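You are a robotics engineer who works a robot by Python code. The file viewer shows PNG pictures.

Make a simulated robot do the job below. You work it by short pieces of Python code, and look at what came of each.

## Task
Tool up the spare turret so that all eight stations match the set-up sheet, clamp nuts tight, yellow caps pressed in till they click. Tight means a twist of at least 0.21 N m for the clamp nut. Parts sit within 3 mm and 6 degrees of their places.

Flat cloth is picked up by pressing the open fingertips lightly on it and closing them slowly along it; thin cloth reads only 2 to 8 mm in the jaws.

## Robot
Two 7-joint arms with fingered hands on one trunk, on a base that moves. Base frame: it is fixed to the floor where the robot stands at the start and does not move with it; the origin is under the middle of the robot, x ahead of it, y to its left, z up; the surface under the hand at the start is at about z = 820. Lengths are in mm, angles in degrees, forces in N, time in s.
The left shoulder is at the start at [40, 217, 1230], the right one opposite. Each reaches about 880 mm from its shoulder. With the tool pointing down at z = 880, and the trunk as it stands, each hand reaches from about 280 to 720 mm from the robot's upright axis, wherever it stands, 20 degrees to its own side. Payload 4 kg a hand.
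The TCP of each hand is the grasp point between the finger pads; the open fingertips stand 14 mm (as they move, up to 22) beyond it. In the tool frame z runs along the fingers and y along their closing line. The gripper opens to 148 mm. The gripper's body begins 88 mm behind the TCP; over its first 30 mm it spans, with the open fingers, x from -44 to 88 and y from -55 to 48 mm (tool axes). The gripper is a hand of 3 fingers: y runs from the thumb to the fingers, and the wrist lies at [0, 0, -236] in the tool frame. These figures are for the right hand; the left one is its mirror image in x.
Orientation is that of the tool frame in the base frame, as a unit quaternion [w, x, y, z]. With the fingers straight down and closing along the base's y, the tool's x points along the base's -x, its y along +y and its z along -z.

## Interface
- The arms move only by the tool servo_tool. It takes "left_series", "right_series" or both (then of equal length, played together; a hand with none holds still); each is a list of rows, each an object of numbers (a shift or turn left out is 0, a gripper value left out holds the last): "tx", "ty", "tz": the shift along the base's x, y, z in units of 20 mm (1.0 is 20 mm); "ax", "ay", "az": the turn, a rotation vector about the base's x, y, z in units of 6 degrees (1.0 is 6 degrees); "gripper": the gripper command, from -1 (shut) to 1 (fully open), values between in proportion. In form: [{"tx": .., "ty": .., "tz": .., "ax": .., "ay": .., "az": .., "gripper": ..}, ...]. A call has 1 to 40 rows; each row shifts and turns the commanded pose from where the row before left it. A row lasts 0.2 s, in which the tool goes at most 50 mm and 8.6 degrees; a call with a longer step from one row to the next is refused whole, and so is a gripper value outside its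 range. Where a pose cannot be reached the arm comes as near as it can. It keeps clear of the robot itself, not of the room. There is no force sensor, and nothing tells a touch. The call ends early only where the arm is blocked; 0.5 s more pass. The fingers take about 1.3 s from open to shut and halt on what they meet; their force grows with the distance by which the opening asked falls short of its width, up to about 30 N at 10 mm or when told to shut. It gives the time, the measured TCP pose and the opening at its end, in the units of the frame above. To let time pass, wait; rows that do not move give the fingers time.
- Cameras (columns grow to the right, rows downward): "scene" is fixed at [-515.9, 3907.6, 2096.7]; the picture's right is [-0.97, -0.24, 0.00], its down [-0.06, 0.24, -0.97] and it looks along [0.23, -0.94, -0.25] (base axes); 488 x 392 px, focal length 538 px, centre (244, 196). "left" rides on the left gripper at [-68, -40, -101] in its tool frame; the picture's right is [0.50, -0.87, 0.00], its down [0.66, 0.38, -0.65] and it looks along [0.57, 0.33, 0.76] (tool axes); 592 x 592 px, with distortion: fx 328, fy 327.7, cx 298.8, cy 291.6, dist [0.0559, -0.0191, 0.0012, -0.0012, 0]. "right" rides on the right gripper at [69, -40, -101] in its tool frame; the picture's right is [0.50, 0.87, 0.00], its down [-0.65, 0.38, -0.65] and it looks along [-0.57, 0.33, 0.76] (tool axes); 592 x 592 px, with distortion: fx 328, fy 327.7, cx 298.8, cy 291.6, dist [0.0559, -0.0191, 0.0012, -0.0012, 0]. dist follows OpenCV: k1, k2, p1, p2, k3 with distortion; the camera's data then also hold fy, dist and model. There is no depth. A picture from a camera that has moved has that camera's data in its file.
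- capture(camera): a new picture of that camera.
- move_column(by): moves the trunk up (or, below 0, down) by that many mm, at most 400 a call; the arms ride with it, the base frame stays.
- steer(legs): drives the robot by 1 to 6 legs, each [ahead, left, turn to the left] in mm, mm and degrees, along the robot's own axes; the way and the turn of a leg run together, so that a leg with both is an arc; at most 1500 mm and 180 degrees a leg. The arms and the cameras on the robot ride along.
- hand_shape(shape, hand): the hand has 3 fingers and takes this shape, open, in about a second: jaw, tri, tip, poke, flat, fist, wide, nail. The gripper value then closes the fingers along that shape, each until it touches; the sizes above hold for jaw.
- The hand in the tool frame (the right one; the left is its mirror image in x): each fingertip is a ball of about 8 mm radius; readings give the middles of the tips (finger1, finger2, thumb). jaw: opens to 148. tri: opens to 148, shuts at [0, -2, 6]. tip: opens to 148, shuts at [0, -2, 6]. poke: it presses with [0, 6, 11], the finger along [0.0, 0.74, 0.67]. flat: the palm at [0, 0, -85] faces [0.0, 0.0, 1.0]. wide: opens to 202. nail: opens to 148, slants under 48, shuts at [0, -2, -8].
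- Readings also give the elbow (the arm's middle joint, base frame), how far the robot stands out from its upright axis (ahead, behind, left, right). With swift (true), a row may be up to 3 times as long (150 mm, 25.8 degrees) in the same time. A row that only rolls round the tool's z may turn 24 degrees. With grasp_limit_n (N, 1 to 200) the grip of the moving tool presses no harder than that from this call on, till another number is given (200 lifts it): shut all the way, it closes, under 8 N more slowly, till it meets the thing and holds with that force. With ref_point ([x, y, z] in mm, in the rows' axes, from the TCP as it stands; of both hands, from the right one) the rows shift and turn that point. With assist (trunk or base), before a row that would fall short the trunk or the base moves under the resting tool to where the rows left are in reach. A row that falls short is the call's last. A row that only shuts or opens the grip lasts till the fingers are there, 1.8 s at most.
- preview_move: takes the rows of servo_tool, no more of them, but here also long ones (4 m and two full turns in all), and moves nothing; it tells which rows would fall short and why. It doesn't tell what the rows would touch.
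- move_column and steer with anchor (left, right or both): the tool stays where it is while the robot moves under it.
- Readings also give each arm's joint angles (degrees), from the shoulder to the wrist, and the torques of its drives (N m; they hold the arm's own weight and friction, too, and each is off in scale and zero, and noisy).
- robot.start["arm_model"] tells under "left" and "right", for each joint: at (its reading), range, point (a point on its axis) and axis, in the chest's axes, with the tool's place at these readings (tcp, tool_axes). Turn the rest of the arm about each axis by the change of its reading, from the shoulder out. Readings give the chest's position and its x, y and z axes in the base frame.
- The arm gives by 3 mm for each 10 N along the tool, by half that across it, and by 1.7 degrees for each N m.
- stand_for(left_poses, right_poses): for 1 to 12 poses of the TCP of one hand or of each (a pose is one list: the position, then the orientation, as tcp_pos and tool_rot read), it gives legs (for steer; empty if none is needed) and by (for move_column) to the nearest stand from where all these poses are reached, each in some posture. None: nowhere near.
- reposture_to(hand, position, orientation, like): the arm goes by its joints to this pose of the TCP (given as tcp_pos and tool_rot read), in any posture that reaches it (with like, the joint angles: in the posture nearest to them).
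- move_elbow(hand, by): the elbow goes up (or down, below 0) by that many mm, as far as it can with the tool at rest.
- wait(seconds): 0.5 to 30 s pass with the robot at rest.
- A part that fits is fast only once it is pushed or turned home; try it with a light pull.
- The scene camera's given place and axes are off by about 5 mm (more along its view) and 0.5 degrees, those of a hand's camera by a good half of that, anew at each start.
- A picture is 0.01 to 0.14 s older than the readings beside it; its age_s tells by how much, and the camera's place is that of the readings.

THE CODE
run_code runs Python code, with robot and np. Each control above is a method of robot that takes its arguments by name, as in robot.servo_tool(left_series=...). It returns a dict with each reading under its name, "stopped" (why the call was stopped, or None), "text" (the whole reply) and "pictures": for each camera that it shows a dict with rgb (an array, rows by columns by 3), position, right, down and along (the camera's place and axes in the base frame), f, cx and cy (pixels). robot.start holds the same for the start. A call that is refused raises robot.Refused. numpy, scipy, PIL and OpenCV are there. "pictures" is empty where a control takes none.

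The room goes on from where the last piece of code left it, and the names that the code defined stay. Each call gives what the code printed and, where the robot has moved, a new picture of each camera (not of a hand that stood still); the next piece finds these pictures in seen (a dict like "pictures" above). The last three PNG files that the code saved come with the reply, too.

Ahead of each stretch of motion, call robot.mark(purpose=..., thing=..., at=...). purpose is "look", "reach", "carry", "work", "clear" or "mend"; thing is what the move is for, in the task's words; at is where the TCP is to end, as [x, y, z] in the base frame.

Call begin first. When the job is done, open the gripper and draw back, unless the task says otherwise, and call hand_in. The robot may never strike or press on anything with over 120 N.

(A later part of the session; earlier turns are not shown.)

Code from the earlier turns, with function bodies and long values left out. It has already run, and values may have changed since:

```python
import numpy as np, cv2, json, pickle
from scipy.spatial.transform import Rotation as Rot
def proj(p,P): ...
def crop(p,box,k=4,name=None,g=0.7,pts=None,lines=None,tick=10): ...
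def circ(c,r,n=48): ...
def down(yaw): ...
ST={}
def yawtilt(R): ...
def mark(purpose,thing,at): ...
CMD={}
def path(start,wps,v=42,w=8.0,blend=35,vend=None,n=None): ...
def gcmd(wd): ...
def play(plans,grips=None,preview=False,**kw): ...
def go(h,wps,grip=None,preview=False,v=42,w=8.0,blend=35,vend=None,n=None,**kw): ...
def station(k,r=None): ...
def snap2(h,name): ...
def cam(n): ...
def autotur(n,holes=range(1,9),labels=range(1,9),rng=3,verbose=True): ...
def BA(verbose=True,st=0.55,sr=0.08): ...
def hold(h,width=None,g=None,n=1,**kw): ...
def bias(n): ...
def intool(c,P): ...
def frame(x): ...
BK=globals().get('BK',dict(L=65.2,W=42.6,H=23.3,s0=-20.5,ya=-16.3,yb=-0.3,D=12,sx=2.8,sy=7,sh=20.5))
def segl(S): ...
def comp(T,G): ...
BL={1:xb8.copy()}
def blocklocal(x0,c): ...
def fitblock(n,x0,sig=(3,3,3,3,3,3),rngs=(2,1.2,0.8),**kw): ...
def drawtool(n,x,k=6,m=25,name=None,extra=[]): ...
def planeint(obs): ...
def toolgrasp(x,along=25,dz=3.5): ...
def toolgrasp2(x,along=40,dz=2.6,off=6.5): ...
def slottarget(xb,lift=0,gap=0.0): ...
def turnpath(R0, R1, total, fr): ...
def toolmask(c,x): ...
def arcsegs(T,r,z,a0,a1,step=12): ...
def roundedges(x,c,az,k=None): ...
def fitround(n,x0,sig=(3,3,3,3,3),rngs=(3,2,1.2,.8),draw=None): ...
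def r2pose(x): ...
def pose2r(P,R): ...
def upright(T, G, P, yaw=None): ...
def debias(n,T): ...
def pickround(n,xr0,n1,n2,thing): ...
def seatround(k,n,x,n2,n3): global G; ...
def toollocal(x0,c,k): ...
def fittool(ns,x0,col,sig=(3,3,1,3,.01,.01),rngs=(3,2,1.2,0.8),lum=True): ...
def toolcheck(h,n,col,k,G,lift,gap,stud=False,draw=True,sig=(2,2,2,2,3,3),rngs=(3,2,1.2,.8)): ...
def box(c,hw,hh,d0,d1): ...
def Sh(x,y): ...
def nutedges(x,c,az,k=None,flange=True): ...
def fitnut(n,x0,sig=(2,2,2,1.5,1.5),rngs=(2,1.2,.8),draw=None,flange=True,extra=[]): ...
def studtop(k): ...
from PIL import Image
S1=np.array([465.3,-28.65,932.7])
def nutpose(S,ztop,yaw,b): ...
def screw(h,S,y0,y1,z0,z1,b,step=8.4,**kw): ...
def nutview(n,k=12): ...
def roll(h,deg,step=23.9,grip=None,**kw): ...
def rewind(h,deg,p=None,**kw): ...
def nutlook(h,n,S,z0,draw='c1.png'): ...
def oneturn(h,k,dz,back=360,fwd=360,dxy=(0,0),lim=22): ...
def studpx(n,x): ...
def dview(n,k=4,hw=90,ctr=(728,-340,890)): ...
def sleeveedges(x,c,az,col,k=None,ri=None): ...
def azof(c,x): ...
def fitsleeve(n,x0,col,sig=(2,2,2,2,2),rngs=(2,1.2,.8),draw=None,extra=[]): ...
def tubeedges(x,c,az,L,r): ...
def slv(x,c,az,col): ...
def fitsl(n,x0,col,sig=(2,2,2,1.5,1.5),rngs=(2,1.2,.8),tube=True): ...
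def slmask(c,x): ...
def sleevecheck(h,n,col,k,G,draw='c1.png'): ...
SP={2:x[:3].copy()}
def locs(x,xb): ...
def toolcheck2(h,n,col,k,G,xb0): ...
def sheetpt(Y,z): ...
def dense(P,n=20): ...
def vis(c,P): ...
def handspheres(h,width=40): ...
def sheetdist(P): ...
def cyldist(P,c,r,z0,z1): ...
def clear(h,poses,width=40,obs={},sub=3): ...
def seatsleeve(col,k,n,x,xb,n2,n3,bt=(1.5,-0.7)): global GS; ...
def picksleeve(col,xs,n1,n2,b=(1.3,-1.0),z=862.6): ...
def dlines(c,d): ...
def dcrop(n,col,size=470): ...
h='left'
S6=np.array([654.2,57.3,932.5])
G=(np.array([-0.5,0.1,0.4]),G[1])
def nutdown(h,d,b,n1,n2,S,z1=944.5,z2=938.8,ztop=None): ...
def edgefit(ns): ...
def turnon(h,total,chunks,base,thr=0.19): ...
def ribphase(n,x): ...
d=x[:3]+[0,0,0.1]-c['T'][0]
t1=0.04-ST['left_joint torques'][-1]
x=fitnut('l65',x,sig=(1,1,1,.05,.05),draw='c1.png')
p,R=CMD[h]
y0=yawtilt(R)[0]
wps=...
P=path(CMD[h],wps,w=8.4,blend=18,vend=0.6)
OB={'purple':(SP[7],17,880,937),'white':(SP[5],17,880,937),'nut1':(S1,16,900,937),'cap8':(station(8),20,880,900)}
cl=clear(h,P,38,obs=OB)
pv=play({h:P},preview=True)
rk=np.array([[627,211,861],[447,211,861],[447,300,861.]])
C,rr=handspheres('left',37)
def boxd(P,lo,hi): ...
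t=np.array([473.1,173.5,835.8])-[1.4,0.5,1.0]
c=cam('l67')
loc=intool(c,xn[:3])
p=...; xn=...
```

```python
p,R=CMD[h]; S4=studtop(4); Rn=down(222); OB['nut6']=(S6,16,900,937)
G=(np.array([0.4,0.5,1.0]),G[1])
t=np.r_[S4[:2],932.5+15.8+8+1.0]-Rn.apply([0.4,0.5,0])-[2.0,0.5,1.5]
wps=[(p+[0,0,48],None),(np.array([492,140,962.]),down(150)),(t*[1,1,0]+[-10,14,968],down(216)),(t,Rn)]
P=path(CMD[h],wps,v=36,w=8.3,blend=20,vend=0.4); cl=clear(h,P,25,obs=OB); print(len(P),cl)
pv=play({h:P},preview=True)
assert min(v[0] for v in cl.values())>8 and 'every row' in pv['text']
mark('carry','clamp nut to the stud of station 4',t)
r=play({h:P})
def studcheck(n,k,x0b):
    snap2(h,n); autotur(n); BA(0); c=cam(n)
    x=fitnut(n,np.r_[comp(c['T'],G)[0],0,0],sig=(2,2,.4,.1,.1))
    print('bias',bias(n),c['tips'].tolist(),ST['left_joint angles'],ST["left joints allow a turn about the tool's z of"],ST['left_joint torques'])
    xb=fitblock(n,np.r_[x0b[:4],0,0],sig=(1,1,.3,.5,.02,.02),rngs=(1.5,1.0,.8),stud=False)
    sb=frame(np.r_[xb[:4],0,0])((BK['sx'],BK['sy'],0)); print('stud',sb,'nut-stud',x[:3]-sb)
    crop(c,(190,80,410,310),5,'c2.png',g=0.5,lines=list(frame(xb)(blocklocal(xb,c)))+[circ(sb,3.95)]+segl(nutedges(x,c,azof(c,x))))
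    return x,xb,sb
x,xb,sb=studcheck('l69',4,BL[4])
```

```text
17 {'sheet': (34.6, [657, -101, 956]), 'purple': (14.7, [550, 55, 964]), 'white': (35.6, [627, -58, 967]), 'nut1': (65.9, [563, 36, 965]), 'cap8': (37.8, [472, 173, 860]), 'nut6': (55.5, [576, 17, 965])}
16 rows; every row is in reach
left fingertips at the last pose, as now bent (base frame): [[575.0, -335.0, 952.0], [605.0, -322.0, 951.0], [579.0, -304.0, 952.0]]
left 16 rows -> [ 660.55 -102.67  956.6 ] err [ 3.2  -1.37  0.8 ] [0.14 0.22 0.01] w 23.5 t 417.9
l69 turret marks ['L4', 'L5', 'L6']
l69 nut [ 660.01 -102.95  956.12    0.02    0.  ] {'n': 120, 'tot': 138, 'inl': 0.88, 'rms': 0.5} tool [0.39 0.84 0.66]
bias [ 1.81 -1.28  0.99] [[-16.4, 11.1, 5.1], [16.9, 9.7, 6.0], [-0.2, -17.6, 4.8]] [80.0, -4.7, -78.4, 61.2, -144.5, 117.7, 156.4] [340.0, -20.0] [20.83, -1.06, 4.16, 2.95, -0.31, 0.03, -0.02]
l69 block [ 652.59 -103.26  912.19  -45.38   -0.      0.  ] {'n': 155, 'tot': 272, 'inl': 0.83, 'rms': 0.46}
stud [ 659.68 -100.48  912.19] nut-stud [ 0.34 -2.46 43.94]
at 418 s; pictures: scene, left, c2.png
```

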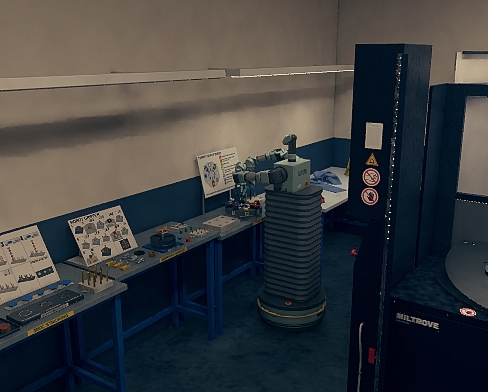

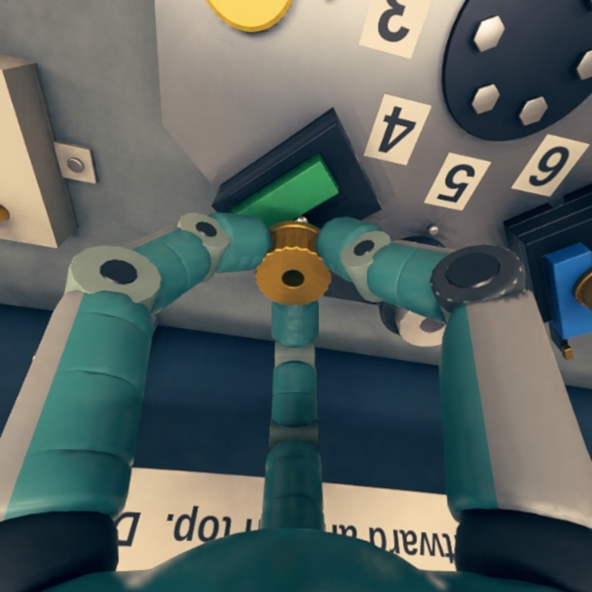

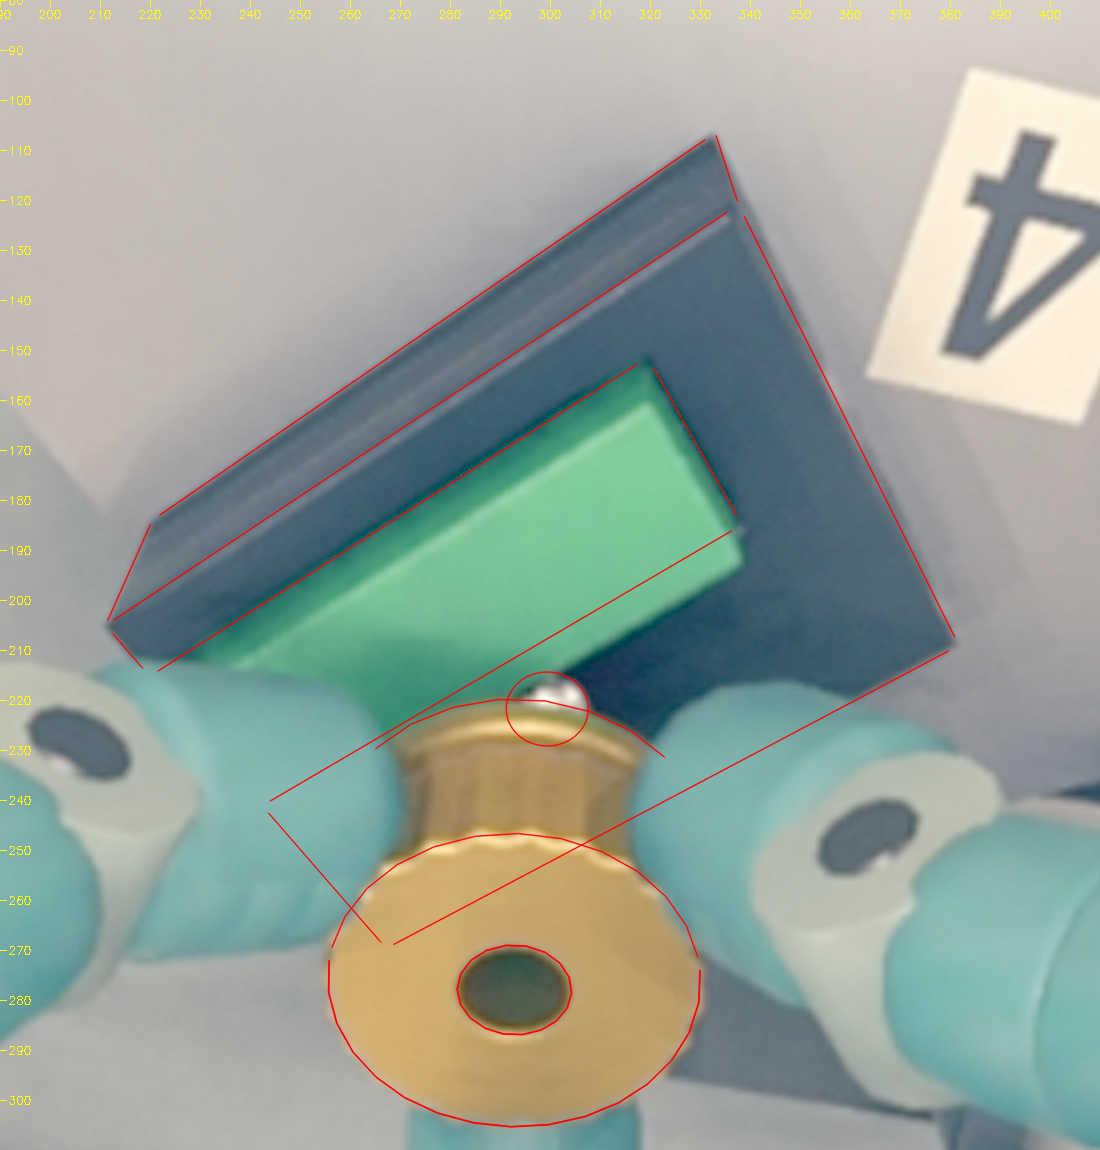

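```python
S4=np.array([659.75,-100.4,932.4]); G=(np.array([0.3,0.8,0.7]),G[1]); b69=np.array([1.8,-0.5,1.2])
mark('carry','clamp nut onto the stud of station 4',nutpose(S4,939,238,b69)[0])
go(h,[nutpose(S4,951.3,238,b69)],v=4,w=7,blend=0,vend=0.8)
x,xb,sb=studcheck('l70',4,xb)
```

```text
left 4 rows -> [659.14 -98.5  952.6 ] err [2.03 1.23 1.8 ] [-0.16  0.02  0.43] w 23.5 t 419.3
l70 turret marks ['L4', 'L5']
l70 nut [659.66 -99.36 951.47   0.04   0.  ] {'n': 123, 'tot': 138, 'inl': 0.9, 'rms': 0.47} tool [0.3  0.87 0.55]
bias [1.65 0.57 1.22] [[-16.4, 11.1, 5.1], [16.9, 9.7, 6.0], [-0.2, -17.6, 4.8]] [78.3, -4.2, -76.2, 62.0, -147.9, 119.4, 171.4] [350.0, -10.0] [21.1, -2.23, 4.26, 2.97, -0.21, 0.0, -0.03]
l70 block [ 652.64 -103.26  912.06  -45.32    0.      0.  ] {'n': 181, 'tot': 272, 'inl': 0.88, 'rms': 0.29}
stud [ 659.72 -100.47  912.06] nut-stud [-0.06  1.11 39.42]
at 419 s; pictures: scene, left, c2.png
```

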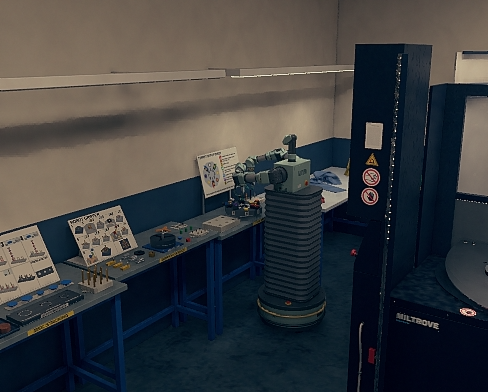

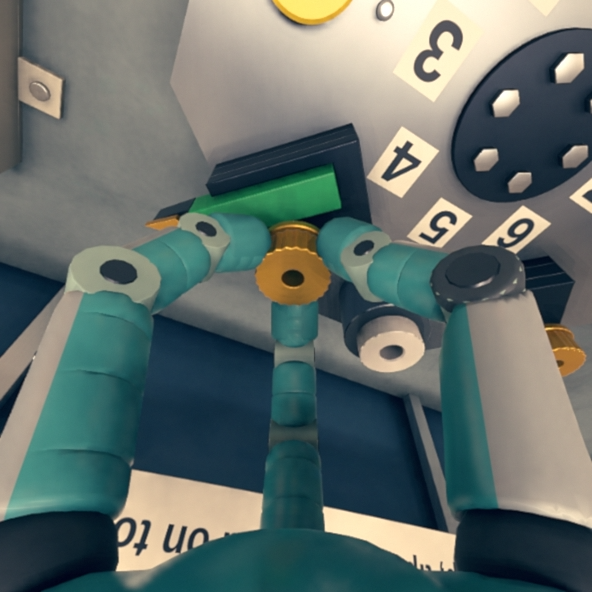

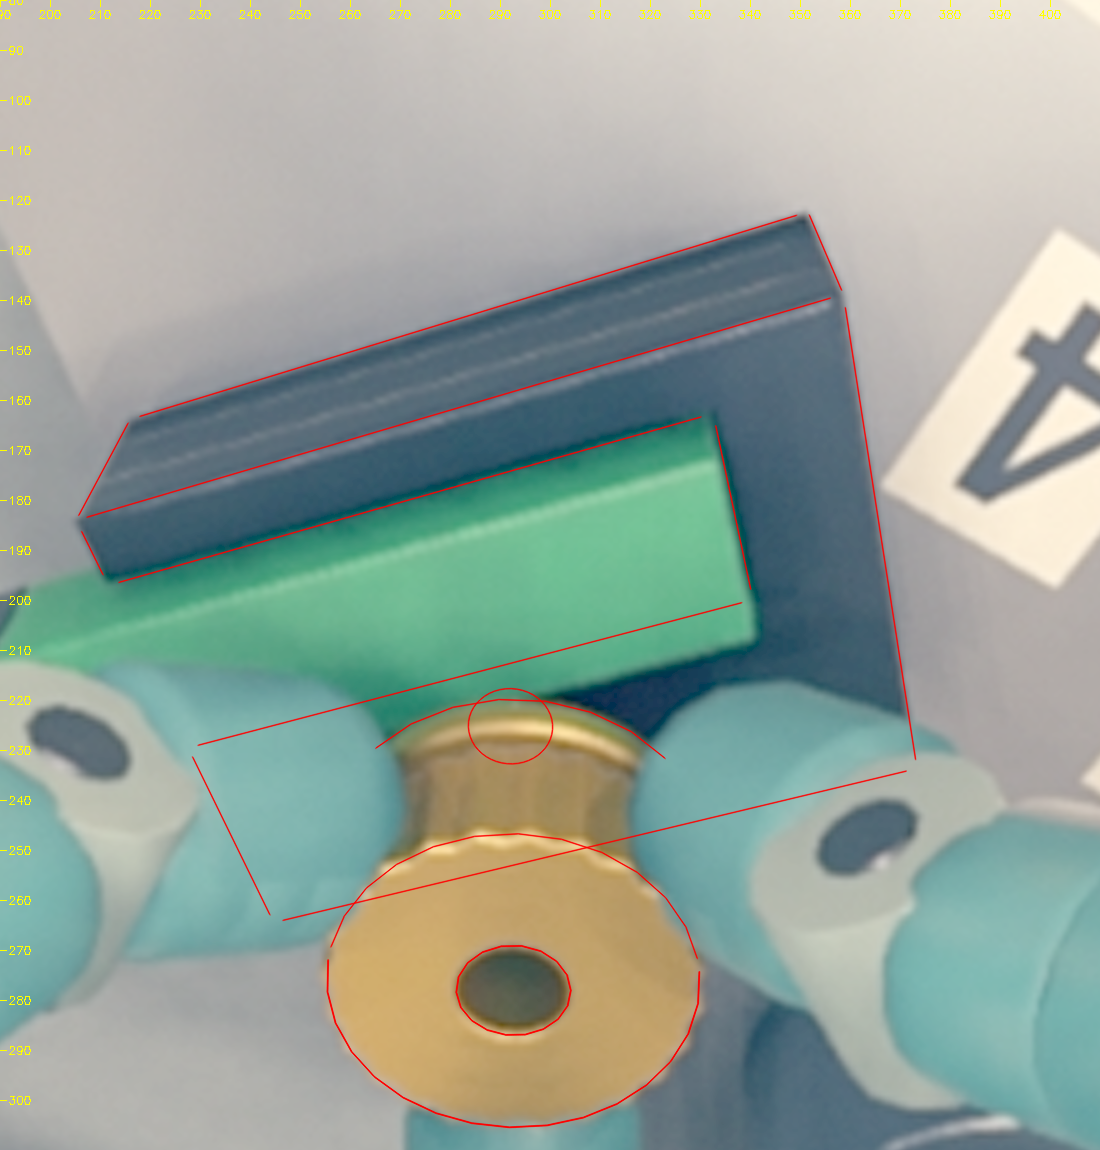

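```python
x=nutdown(h,(0.05,-1.1),bias('l70'),'l71','l72',S4,ztop=951.4)
```

```text
left 4 rows -> [ 659.6  -100.35  943.8 ] err [ 2.44  0.48 -0.1 ] [-0.07  0.09  0.39] w 23.5 t 420.4
l71 turret marks ['L3', 'L4']
lag [-0.17 -0.14 -0.82] [20.44, -1.28, 3.93, 3.44, -0.34, -0.13, 0.08]
left 3 rows -> [ 658.53 -100.64  941.8 ] err [1.37 0.19 3.6 ] [-0.16  0.02  0.39] w 23.5 t 421.1
l72 turret marks ['L4']
T-cmd [1.32 0.22 3.93] [ 658.48 -100.61  942.13] yaw lag [-0.18  0.07  0.35]
l72 nut [ 659.42 -100.78  941.91    0.02   -0.04] {'n': 111, 'tot': 138, 'inl': 0.91, 'rms': 0.48} tool [0.34 0.89 0.22]
[18.17, -1.26, 3.02, 2.02, -0.36, -0.06, 0.02]
at 421 s; pictures: scene, left, c1.png
```

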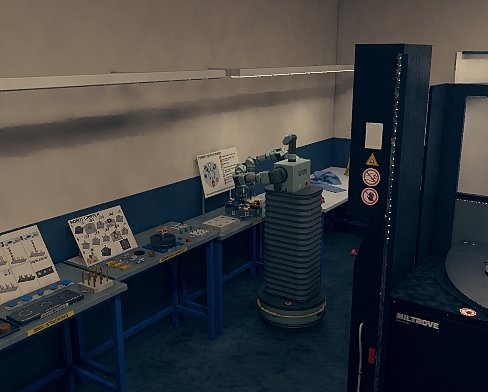

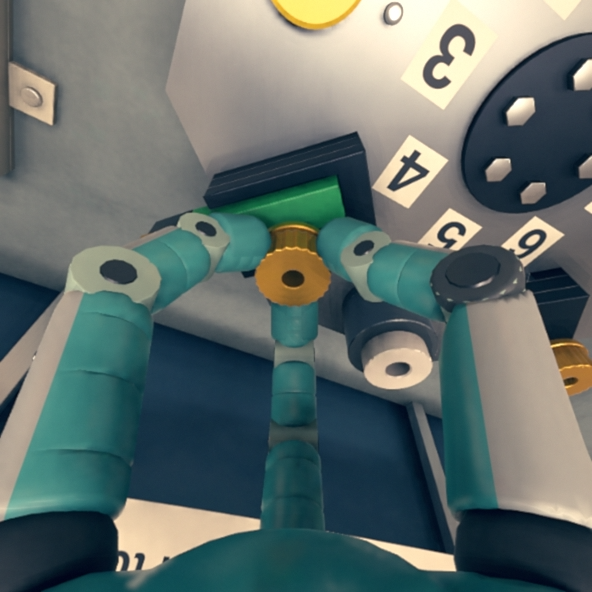

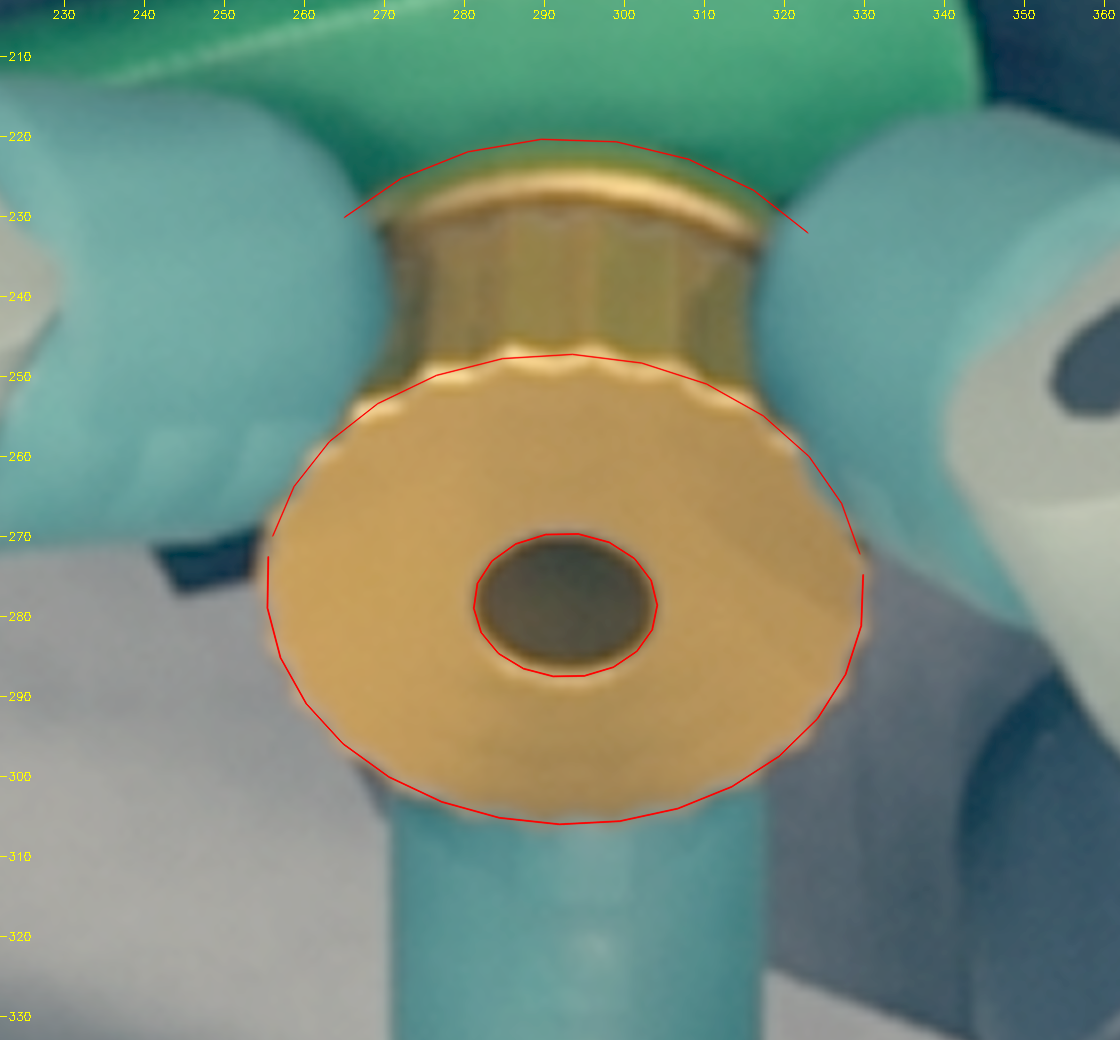

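```python
def twist(h,deg,p=None,**kw):
    p0,R=CMD[h]; p=p0 if p is None else np.array(p); first=8.0
    n=int(np.ceil((deg-first)/23.9))
    P=[(p0,R)]+[(p,Rot.from_euler('z',-(first+(deg-first)*i/n),degrees=True)*R) for i in range(n+1)]
    r=play({h:P},**kw); print('  J7',ST[h+'_joint angles'][-1],'tq',ST[h+'_joint torques'],np.array(ST[h+'_fingertips']).tolist()); return r
C4=np.array([658.1,-100.7]); print(CMD[h][0],yawtilt(CMD[h][1])[0],clear(h,[(np.r_[659.8,-100.4,938],down(47))],25))
mark('work','turn the clamp nut of station 4 tight',np.r_[C4,938.2])
twist(h,191,np.r_[C4,938.2])
x=nutlook(h,'l73',S4,941.3,draw=None)
def stroke(ztop,push=0.6,fwd=191,back=191,lim=22):
    p=np.r_[C4,ztop-1.3]
    mark('work','wind the wrist back for the next stroke on the clamp nut of station 4',p)
    hold(h,37); rewind(h,back,p)
    mark('work','turn the clamp nut of station 4 tight',p)
    hold(h,g=-1,grasp_limit_n=lim)
    if fwd: twist(h,fwd,p-[0,0,push])
stroke(941.2,push=2.0)
x=nutlook(h,'l74',S4,940.6)
```

```text
[ 657.16 -100.83  938.2 ] -122.0 {'sheet': (7.0, [660, -100, 938])}
left 9 rows -> [ 660.11 -101.45  940.7 ] err [ 2.01 -0.75  2.5 ] [ 0.16 -0.03  0.29] w 23.4 t 423.4
  J7 -7.9 tq [19.17, 0.97, 2.73, 0.41, -0.19, 0.13, 0.02] [[-15.5, 9.8, 5.6], [16.3, 10.1, 6.0], [-0.2, -17.6, 4.8]]
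l73 turret marks ['L2']
T-cmd [ 2.61 -0.66  3.  ] [ 660.71 -101.36  941.2 ] yaw lag [ 0.09 -0.02  0.28]
l73 nut [ 659.47 -100.9   940.54    0.01   -0.01] {'n': 121, 'tot': 138, 'inl': 0.83, 'rms': 0.57} tool [0.51 1.22 0.66]
left grip -> 38.7 [[-23.0, 13.0, 6.3], [23.8, 13.1, 5.5], [-0.4, -27.1, 4.9]] None t 424.5
left 9 rows -> [ 659.66 -101.4   942.1 ] err [ 1.56 -0.7   2.2 ] [0.11 0.23 0.54] w 38.2 t 426.9
  J7 171.7 tq [21.05, -2.25, 4.06, 2.34, -0.37, 0.04, -0.05] allow [350.0, -10.0]
left grip -> 26.4 [[-15.8, 10.2, 4.9], [16.0, 9.4, 4.7], [0.1, -19.5, 4.3]] None t 428.1
left 9 rows -> [ 660.11 -100.28  939.8 ] err [2.01 0.42 1.9 ] [0.   0.   0.66] w 26.5 t 430.7
  J7 -7.0 tq [20.91, 1.28, 3.44, -1.88, -0.71, -0.22, -0.01] [[-16.8, 7.7, 4.8], [17.0, 9.5, 4.6], [0.3, -19.3, 4.7]]
l74 turret marks ['L2']
T-cmd [1.89 0.3  1.56] [ 659.99 -100.4   939.46] yaw lag [ 0.06 -0.07  0.56]
l74 nut [ 659.72 -100.72  939.51    0.01   -0.01] {'n': 123, 'tot': 138, 'inl': 0.85, 'rms': 0.53} tool [ 0.42 -0.02 -0.05]
at 431 s; pictures: scene, left, c1.png
```

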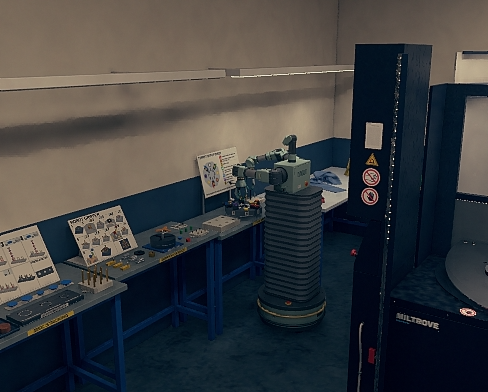

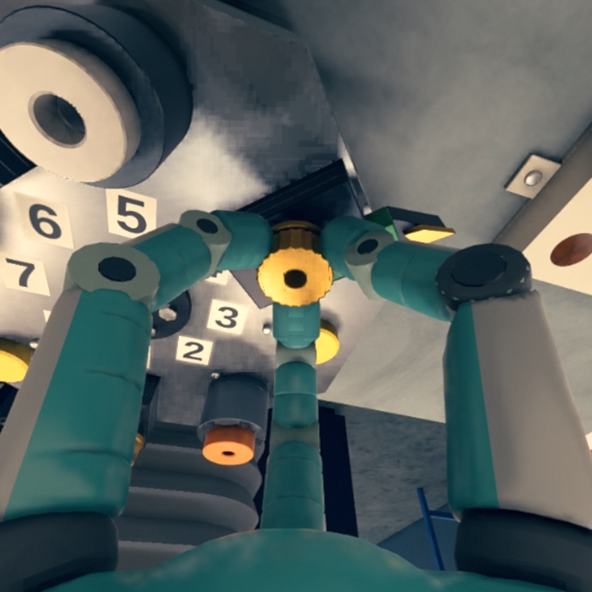

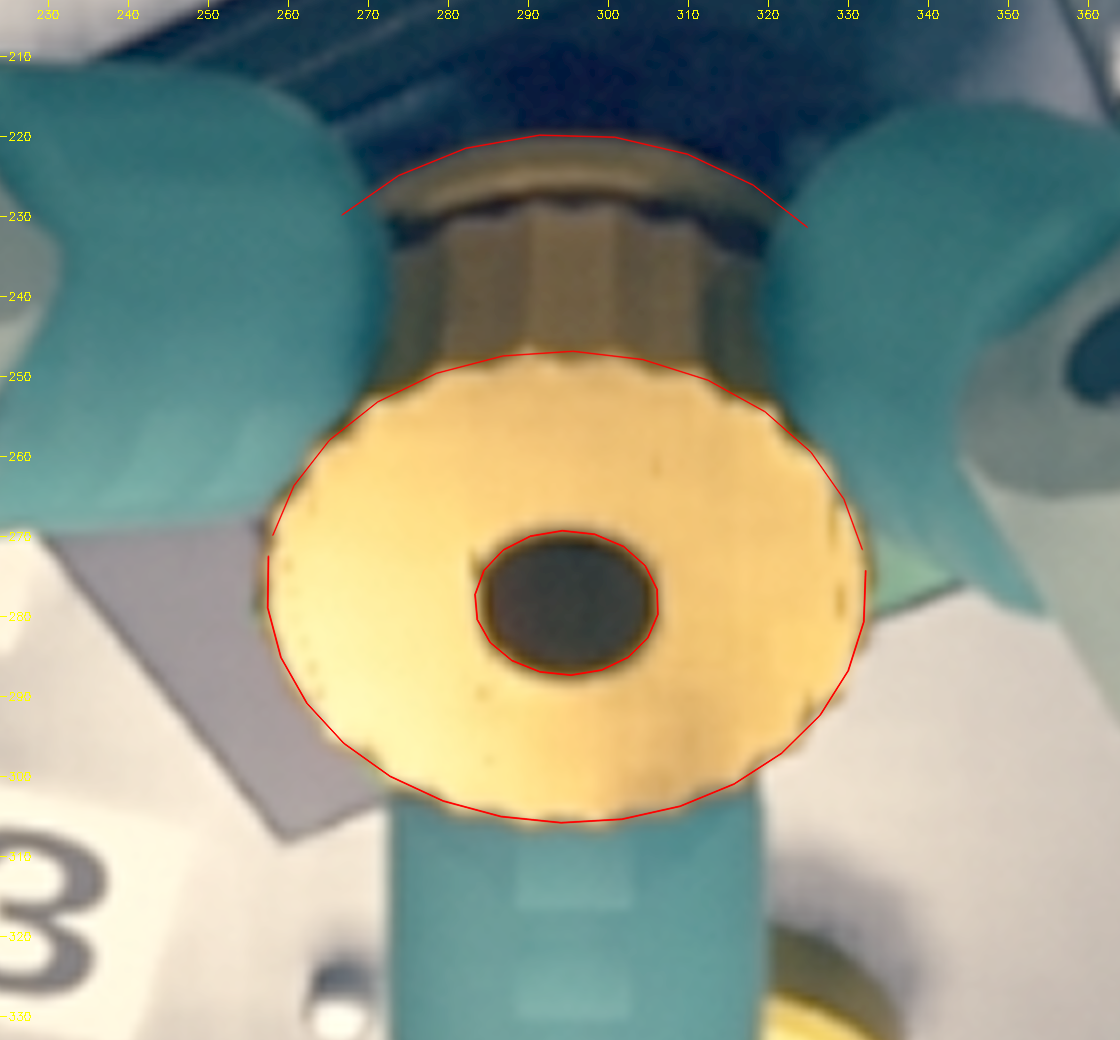

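```python
for i,zt in enumerate([940.1,939.5,938.8,938.2,937.5]):
    stroke(zt)
    x=nutlook(h,'l%d'%(75+i),S4,zt-1.0,draw='c1.png')
    tips=np.array(ST['left_fingertips'])
    if ST['left_joint torques'][-1]<-0.14 or abs(tips[0,1]-tips[1,1])>5: print('load'); break
```

```text
left grip -> 37.6 [[-21.9, 13.7, 5.3], [22.7, 12.9, 6.6], [0.1, -25.2, 6.8]] None t 432.1
left 9 rows -> [ 659.76 -101.36  939.5 ] err [ 1.66 -0.66  0.7 ] [-0.22  0.27  0.54] w 38.0 t 434.5
  J7 172.3 tq [20.55, -1.11, 3.4, 2.81, -0.2, -0.02, -0.08] allow [350.0, -10.0]
left grip -> 26.7 [[-17.1, 10.2, 4.9], [16.0, 9.0, 5.0], [0.0, -19.8, 4.8]] None t 435.7
left 9 rows -> [ 659.88 -100.25  938.7 ] err [1.78 0.45 0.5 ] [ 0.06 -0.1   0.29] w 26.7 t 438.0
  J7 -7.1 tq [21.79, 2.05, 4.16, -1.03, -0.93, -0.25, -0.06] [[-15.0, 9.9, 5.0], [16.0, 9.0, 5.0], [-0.6, -18.6, 5.1]]
l75 turret marks ['L2', 'L3']
T-cmd [ 2.02 -0.06  0.43] [ 660.12 -100.76  938.63] yaw lag [ 0.07 -0.06  0.3 ]
l75 nut [ 659.8  -100.79  939.09    0.02   -0.03] {'n': 121, 'tot': 138, 'inl': 0.82, 'rms': 0.52} tool [ 0.24  0.22 -0.46]
left grip -> 36.9 [[-20.4, 12.8, 5.1], [22.0, 13.1, 5.0], [-0.2, -25.1, 4.4]] None t 439.4
left 9 rows -> [ 660.73 -101.11  938.8 ] err [ 2.63 -0.41  0.6 ] [-0.14  0.18  0.68] w 36.7 t 441.8
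  J7 173.1 tq [19.65, -0.86, 3.65, 2.93, -0.35, -0.03, 0.07] allow [350.0, -10.0]
left grip -> 24.8 [[-16.9, 9.8, 5.0], [16.1, 8.9, 4.4], [0.1, -19.1, 4.8]] None t 443.2
left 9 rows -> [ 660.43 -100.59  937.4 ] err [ 2.33  0.11 -0.2 ] [0.06 0.32 0.43] w 25.2 t 445.5
  J7 -7.1 tq [22.44, 2.18, 3.7, -0.9, -0.71, -0.23, 0.01] [[-15.9, 10.4, 5.3], [16.1, 8.9, 4.4], [0.1, -19.1, 4.8]]
l76 turret marks ['L2', 'L3']
T-cmd [ 2.06  0.03 -0.06] [ 660.16 -100.67  937.54] yaw lag [0.09 0.26 0.47]
l76 nut [ 659.64 -100.88  938.28    0.01   -0.02] {'n': 124, 'tot': 138, 'inl': 0.82, 'rms': 0.6} tool [ 0.5   0.25 -0.74]
left grip -> 37.2 [[-22.6, 12.9, 6.1], [22.3, 13.6, 5.7], [-0.4, -26.0, 5.3]] None t 447.0
left 9 rows -> [ 660.93 -100.19  940.6 ] err [2.83 0.51 3.1 ] [-0.04  0.41  0.54] w 37.8 t 449.4
  J7 172.3 tq [20.7, -2.18, 3.64, 2.04, -0.27, -0.05, -0.02] allow [350.0, -10.0]
left grip -> 25.5 [[-17.0, 10.4, 4.8], [16.4, 8.6, 4.8], [-0.2, -18.4, 5.3]] None t 451.2
left 9 rows -> [ 660.12 -101.76  937.6 ] err [ 2.02 -1.06  0.7 ] [0.06 0.32 0.07] w 25.2 t 453.8
  J7 -7.8 tq [24.12, 1.25, 3.86, -2.49, -0.96, -0.43, -0.05] [[-16.0, 9.9, 5.6], [16.4, 8.6, 4.8], [-0.2, -18.4, 5.3]]
l77 turret marks ['L2', 'L3']
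T-cmd [ 1.83 -0.36  0.59] [ 659.93 -101.06  937.49] yaw lag [0.11 0.31 0.09]
l77 nut [ 659.63 -100.87  937.4     0.01   -0.04] {'n': 123, 'tot': 138, 'inl': 0.77, 'rms': 0.57} tool [0.06 0.34 0.09]
left grip -> 35.8 [[-22.4, 13.1, 6.1], [23.0, 12.8, 6.0], [0.0, -26.6, 6.6]] None t 455.5
left 9 rows -> [660.7 -99.  938.3] err [2.6 1.7 1.4] [-0.14  0.18  0.43] w 35.1 t 458.0
  J7 173.3 tq [20.65, -1.96, 4.08, 2.6, -0.28, -0.06, 0.01] allow [350.0, -10.0]
left grip -> 24.4 [[-17.7, 11.2, 6.7], [15.8, 8.1, 5.8], [0.2, -20.7, 5.0]] None t 459.1
left 9 rows -> [ 658.71 -101.11  936.7 ] err [ 0.61 -0.41  0.4 ] [0.19 0.13 0.18] w 24.9 t 461.5
  J7 -7.4 tq [22.23, 1.76, 3.79, -1.44, -0.67, -0.17, -0.01] [[-16.5, 9.7, 5.0], [15.0, 8.2, 4.8], [0.5, -18.7, 5.4]]
l78 turret marks ['L2', 'L3']
T-cmd [ 0.58 -1.33  0.63] [ 658.68 -102.03  936.93] yaw lag [0.16 0.19 0.14]
l78 nut [ 659.55 -100.97  937.18    0.01   -0.03] {'n': 123, 'tot': 138, 'inl': 0.76, 'rms': 0.6} tool [-1.37  0.08 -0.25]
left grip -> 37.7 [[-22.9, 14.4, 6.0], [23.4, 12.8, 5.9], [-1.0, -25.7, 5.1]] None t 462.6
left 9 rows -> [ 660.47 -100.68  936.8 ] err [2.37 0.02 0.6 ] [-0.14  0.18  0.43] w 37.4 t 465.2
  J7 173.9 tq [20.46, -2.33, 3.6, 2.49, -0.22, -0.03, 0.02] allow [350.0, -10.0]
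left grip -> 26.4 [[-15.5, 10.7, 5.1], [16.9, 9.4, 4.7], [-0.7, -19.4, 4.7]] None t 466.4
left 9 rows -> [660.32 -99.99 936.7 ] err [2.22 0.71 1.1 ] [-0.19 -0.13  0.54] w 26.0 t 468.7
  J7 -6.5 tq [22.33, 1.59, 4.21, -1.71, -0.8, -0.38, -0.05] [[-15.5, 10.7, 5.1], [16.3, 8.8, 5.1], [-0.2, -19.3, 4.7]]
l79 turret marks ['L2', 'L3']
T-cmd [2.4  0.12 1.07] [ 660.5  -100.58  936.67] yaw lag [-0.14 -0.08  0.53]
l79 nut [ 659.81 -100.66  936.85   -0.     -0.04] {'n': 124, 'tot': 138, 'inl': 0.84, 'rms': 0.56} tool [ 0.53  0.45 -0.18]
at 469 s; pictures: scene, left, c1.png
```

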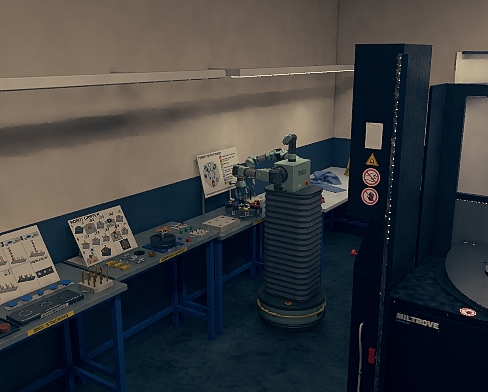

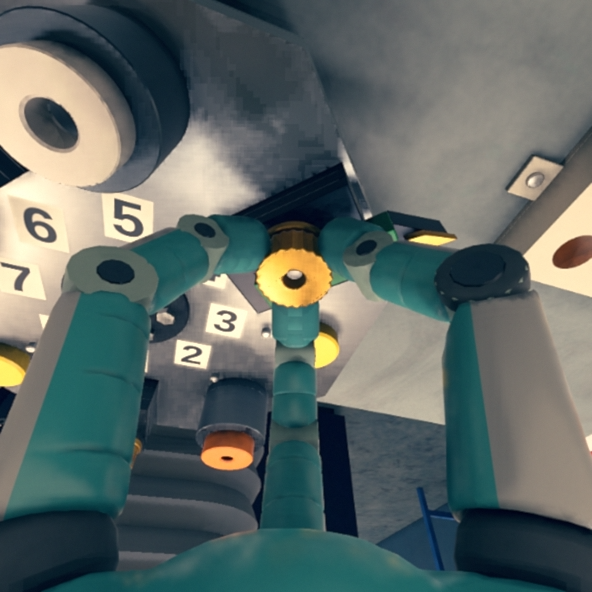

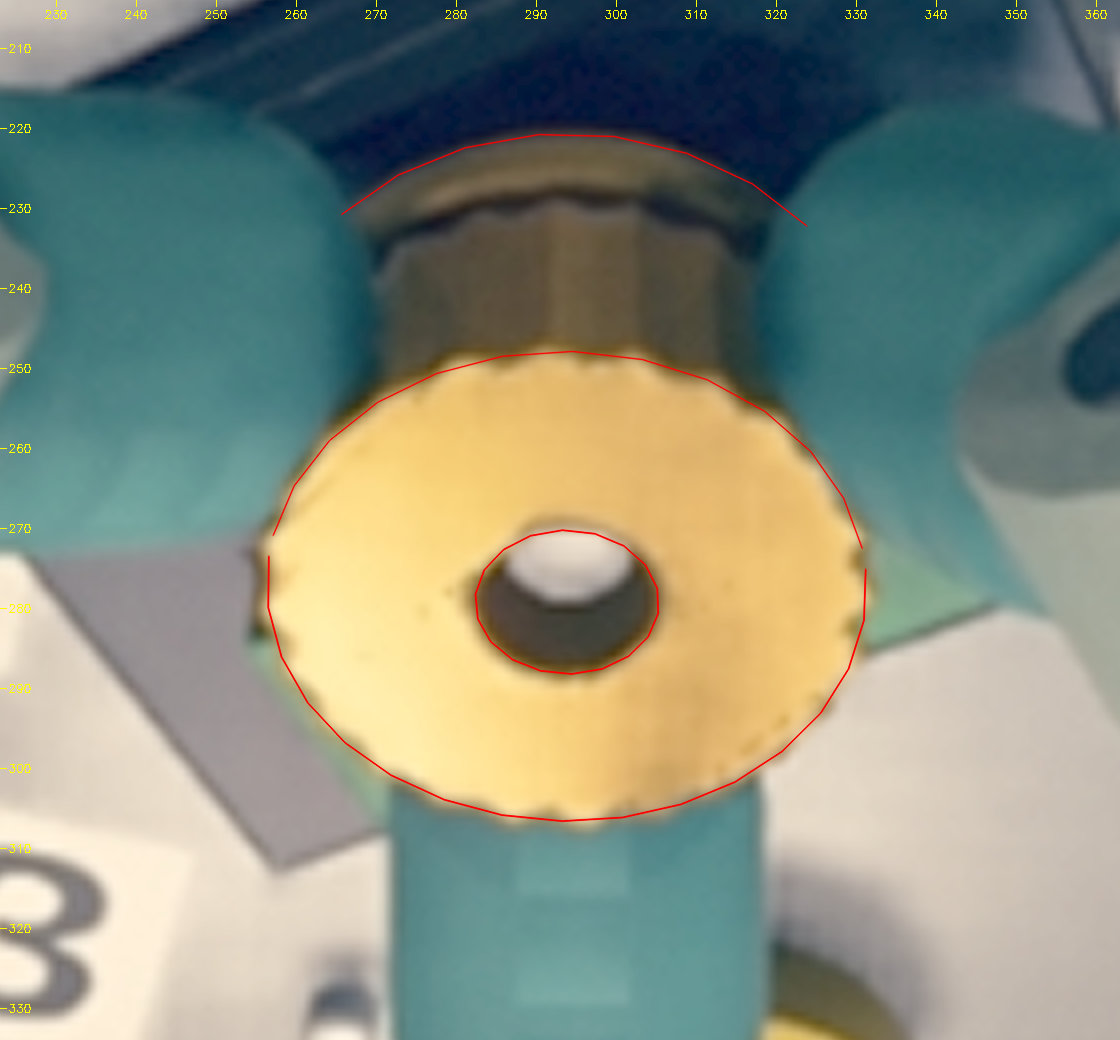

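```python
def defl(h):
    t=np.array(ST[h+'_fingertips']); sx=1 if h=='right' else -1
    a=np.degrees(np.arctan2(t[:,1],t[:,0]*sx))-[30,150,-90]; return np.round(a,1)
stroke(936.9,fwd=0,lim=200); b0=ST['left_joint torques'][-1]; print('idle',b0,defl(h))
log=[]; done=0
for d in [118,23,20,15,15]:
    roll(h,-d); done+=d; tw=-0.01-ST['left_joint torques'][-1]; df=defl(h); log.append((done,round(tw,2),df)); print('   done',done,'twist',round(tw,2),df)
    if tw>0.33 or np.abs(df[:2]).max()>24: break
snap2(h,'l80')['cmd']=None
hold(h,37); print(ST['left_joint torques'])
x=nutlook(h,'l81',S4,936.4)
Image.fromarray(cam('l80')['rgb'][150:400,170:420]).resize((1000,1000),Image.LANCZOS).save('c2.png')
```

```text
left grip -> 34.6 [[-19.8, 12.7, 4.8], [21.1, 12.3, 6.0], [-0.2, -24.3, 4.6]] None t 470.0
left 9 rows -> [661.47 -99.35 936.7 ] err [3.37 1.35 1.1 ] [-0.2   0.43  0.64] w 37.1 t 472.4
  J7 173.4 tq [20.11, 0.2, 3.3, 2.05, -0.5, -0.1, 0.1] allow [350.0, -10.0]
left grip -> 27.0 [[-15.9, 9.1, 5.4], [15.3, 10.2, 5.4], [0.2, -19.6, 3.8]] None t 473.7
idle 0.17 [-0.2 -3.7 -0.6]
left 5 rows -> [ 660.33 -100.3   935.8 ] err [2.23 0.4  0.2 ] [0.08 0.22 0.46] w 27.0 t 475.4
  J7 63.4 tq [22.12, 0.98, 3.84, -0.33, -0.78, -0.37, -0.06] allow [240.0, -120.0] [[-15.6, 10.4, 5.3], [15.4, 8.6, 4.7], [0.2, -19.6, 3.8]]
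   done 118 twist 0.05 [ 3.7  0.8 -0.6]
left 1 rows -> [ 660.55 -100.33  935.8 ] err [2.45 0.37 0.2 ] [0.32 0.08 0.66] w 27.0 t 476.0
  J7 41.5 tq [23.07, 1.05, 4.34, -0.81, -0.94, -0.75, -0.07] allow [210.0, -150.0] [[-15.6, 10.4, 5.3], [15.4, 8.6, 4.7], [0.2, -19.6, 3.8]]
   done 141 twist 0.06 [ 3.7  0.8 -0.6]
left 1 rows -> [ 660.3  -100.53  935.8 ] err [2.2  0.17 0.2 ] [0.23 0.26 0.8 ] w 26.9 t 476.7
  J7 22.3 tq [22.78, 1.68, 3.32, -1.21, -0.9, -0.52, -0.08] allow [190.0, -170.0] [[-15.6, 10.4, 5.3], [16.4, 7.7, 4.5], [0.2, -19.6, 3.8]]
   done 161 twist 0.07 [ 3.7  4.8 -0.6]
left 1 rows -> [ 660.76 -100.04  935.9 ] err [2.66 0.66 0.3 ] [0.01 0.16 0.82] w 26.8 t 477.7
  J7 7.9 tq [22.12, 0.69, 4.33, -2.0, -0.94, -0.76, -0.2] allow [180.0, -180.0] [[-13.0, 10.6, 4.1], [17.9, 6.4, 5.0], [0.2, -19.6, 3.8]]
   done 176 twist 0.19 [ 9.2 10.3 -0.6]
left 1 rows -> [ 660.45 -100.05  935.7 ] err [2.35 0.65 0.1 ] [0.1  0.48 1.24] w 26.6 t 478.3
  J7 -6.5 tq [22.21, 1.36, 3.24, -0.76, -0.87, -0.52, -0.34] allow [160.0, -200.0] [[-13.0, 10.6, 4.1], [17.9, 6.4, 5.0], [0.2, -19.6, 3.8]]
   done 191 twist 0.33 [ 9.2 10.3 -0.6]
left grip -> 33.9 [[-17.7, 13.4, 5.2], [22.0, 8.5, 5.4], [0.3, -23.5, 4.4]] None t 479.4
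[20.09, 1.05, 3.71, -0.43, -0.35, -0.03, 0.05]
l81 turret marks ['L2', 'L3']
T-cmd [3.23 1.02 1.1 ] [661.33 -99.68 936.7 ] yaw lag [0.19 0.11 0.65]
l81 nut [ 659.76 -101.22  936.2    -0.02   -0.06] {'n': 138, 'tot': 138, 'inl': 0.87, 'rms': 0.54} tool [2.2  0.12 0.5 ]
at 479 s; pictures: scene, left, c1.png, c2.png
```

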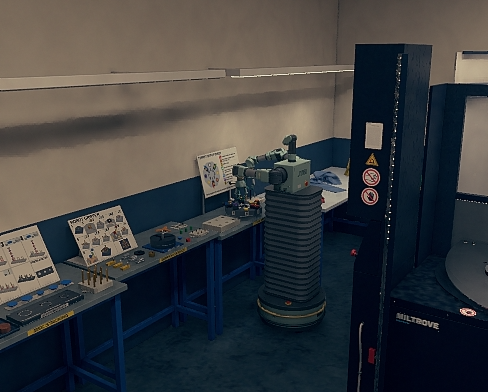

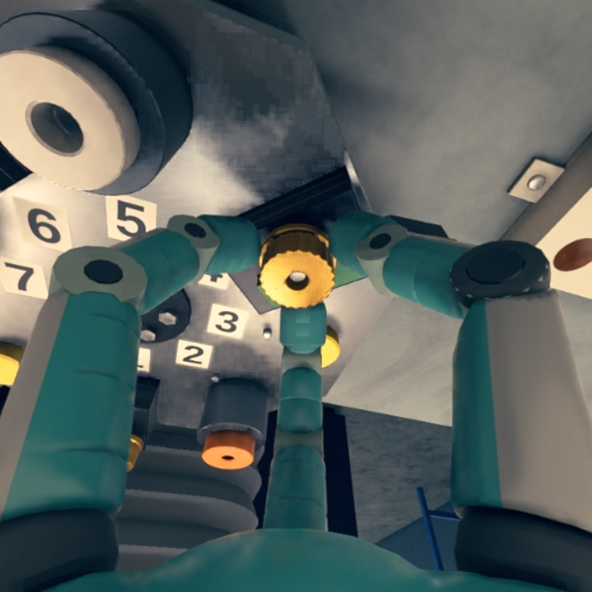

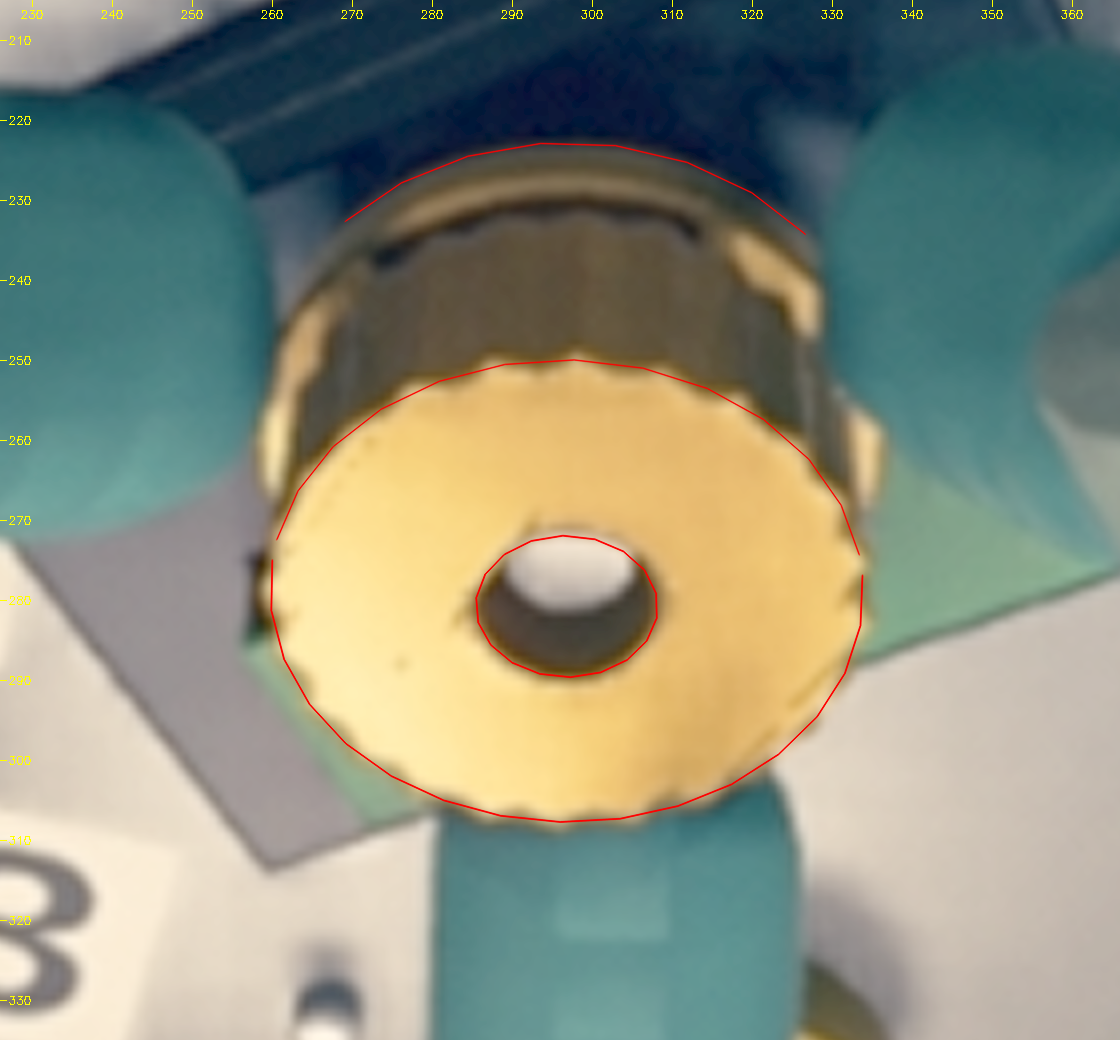

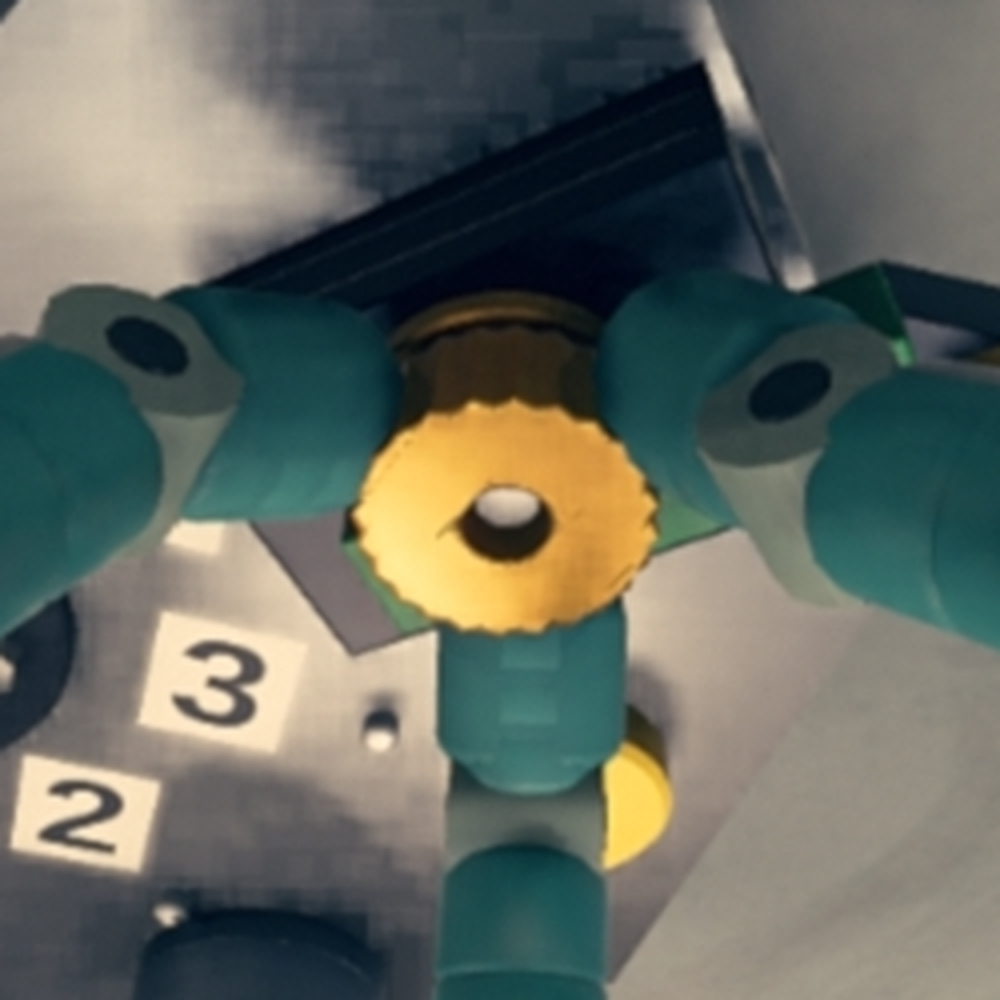

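```python
print('ribs',ribphase('l81',x),CMD[h][0])
p=CMD[h][0]+[-0.8,-0.6,0.9]
mark('work','turn the clamp nut of station 4 tight',p)
P=[CMD[h]]+[(p,Rot.from_euler('z',a,degrees=True)*CMD[h][1]) for a in (8,22,36)]
play({h:P},grips={h:gcmd(40)}); print(ST['left_joint torques'],defl(h))
hold(h,g=-1,grasp_limit_n=200); print(ST['left_joint torques'],defl(h))
for d in [20,8,8]:
    roll(h,-d); print('   twist',round(0.03-ST['left_joint torques'][-1],2),defl(h))
hold(h,41); print(ST['left_joint torques'],defl(h))
x=nutlook(h,'l82',S4,936.3); print('ribs',ribphase('l82',x))
```

```text
ribs (np.float64(0.0), np.float64(17.5)) [ 658.1 -100.7  935.6]
left 3 rows -> [ 659.53 -101.34  937.9 ] err [ 2.23 -0.04  1.4 ] [ 0.34 -0.12  0.5 ] w 39.3 t 480.5
[20.31, -0.46, 3.88, 0.3, -0.34, -0.03, 0.05] [0.3 0.7 0.6]
left grip -> 25.3 [[-14.2, 10.0, 5.0], [21.2, 13.2, 7.6], [0.4, -18.8, 4.8]] None t 482.1
[20.14, 0.88, 3.6, -0.81, -0.56, -0.05, 0.01] [ 5.2 -1.9 -1.2]
left 1 rows -> [ 659.8  -101.77  937.7 ] err [ 2.5  -0.47  1.2 ] [-0.15  0.17  0.69] w 24.6 t 483.0
  J7 8.7 tq [21.79, -1.07, 3.79, -0.02, -0.28, 0.09, -0.15] allow [180.0, -180.0] [[-11.0, 14.0, 4.5], [22.7, 7.6, 6.9], [-0.3, -17.3, 5.1]]
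   twist 0.18 [21.8 11.5  1. ]
left 1 rows -> [ 658.42 -102.38  937.2 ] err [ 1.12 -1.08  0.7 ] [-0.07  0.09  1.22] w 24.0 t 483.8
  J7 1.7 tq [21.93, 1.12, 4.08, -0.61, -1.04, -0.16, -0.34] allow [170.0, -190.0] [[-12.1, 14.8, 4.8], [23.4, 5.1, 6.4], [-0.3, -17.3, 5.1]]
   twist 0.37 [20.7 17.7  1. ]
left 1 rows -> [ 658.57 -101.9   938.  ] err [ 1.27 -0.6   1.5 ] [0.1  0.06 0.54] w 21.6 t 484.6
  J7 -6.9 tq [22.29, 2.65, 3.44, -1.51, -0.92, -0.04, 0.04] allow [160.0, -200.0] [[-15.1, 9.7, 5.1], [-16.4, -2.4, -18.4], [0.3, -18.3, 5.0]]
   twist -0.01 [   2.7 -158.3   -0.9]
left grip -> 40.0 [[-24.3, 13.9, 6.3], [24.6, 14.2, 6.0], [0.0, -29.3, 6.0]] None t 487.3
[20.85, 0.24, 3.88, 0.15, -0.28, -0.04, 0.11] [-0.2  0.   0. ]
l82 turret marks ['L2', 'L3']
T-cmd [2.81 0.6  2.6 ] [ 660.11 -100.7   939.1 ] yaw lag [ 0.14 -0.18  0.51]
l82 nut [ 659.66 -100.6   935.96   -0.02   -0.05] {'n': 135, 'tot': 138, 'inl': 0.86, 'rms': 0.54} tool [0.24 0.4  3.14]
ribs (np.float64(3.2), np.float64(17.0))
at 487 s; pictures: scene, left, c1.png
```

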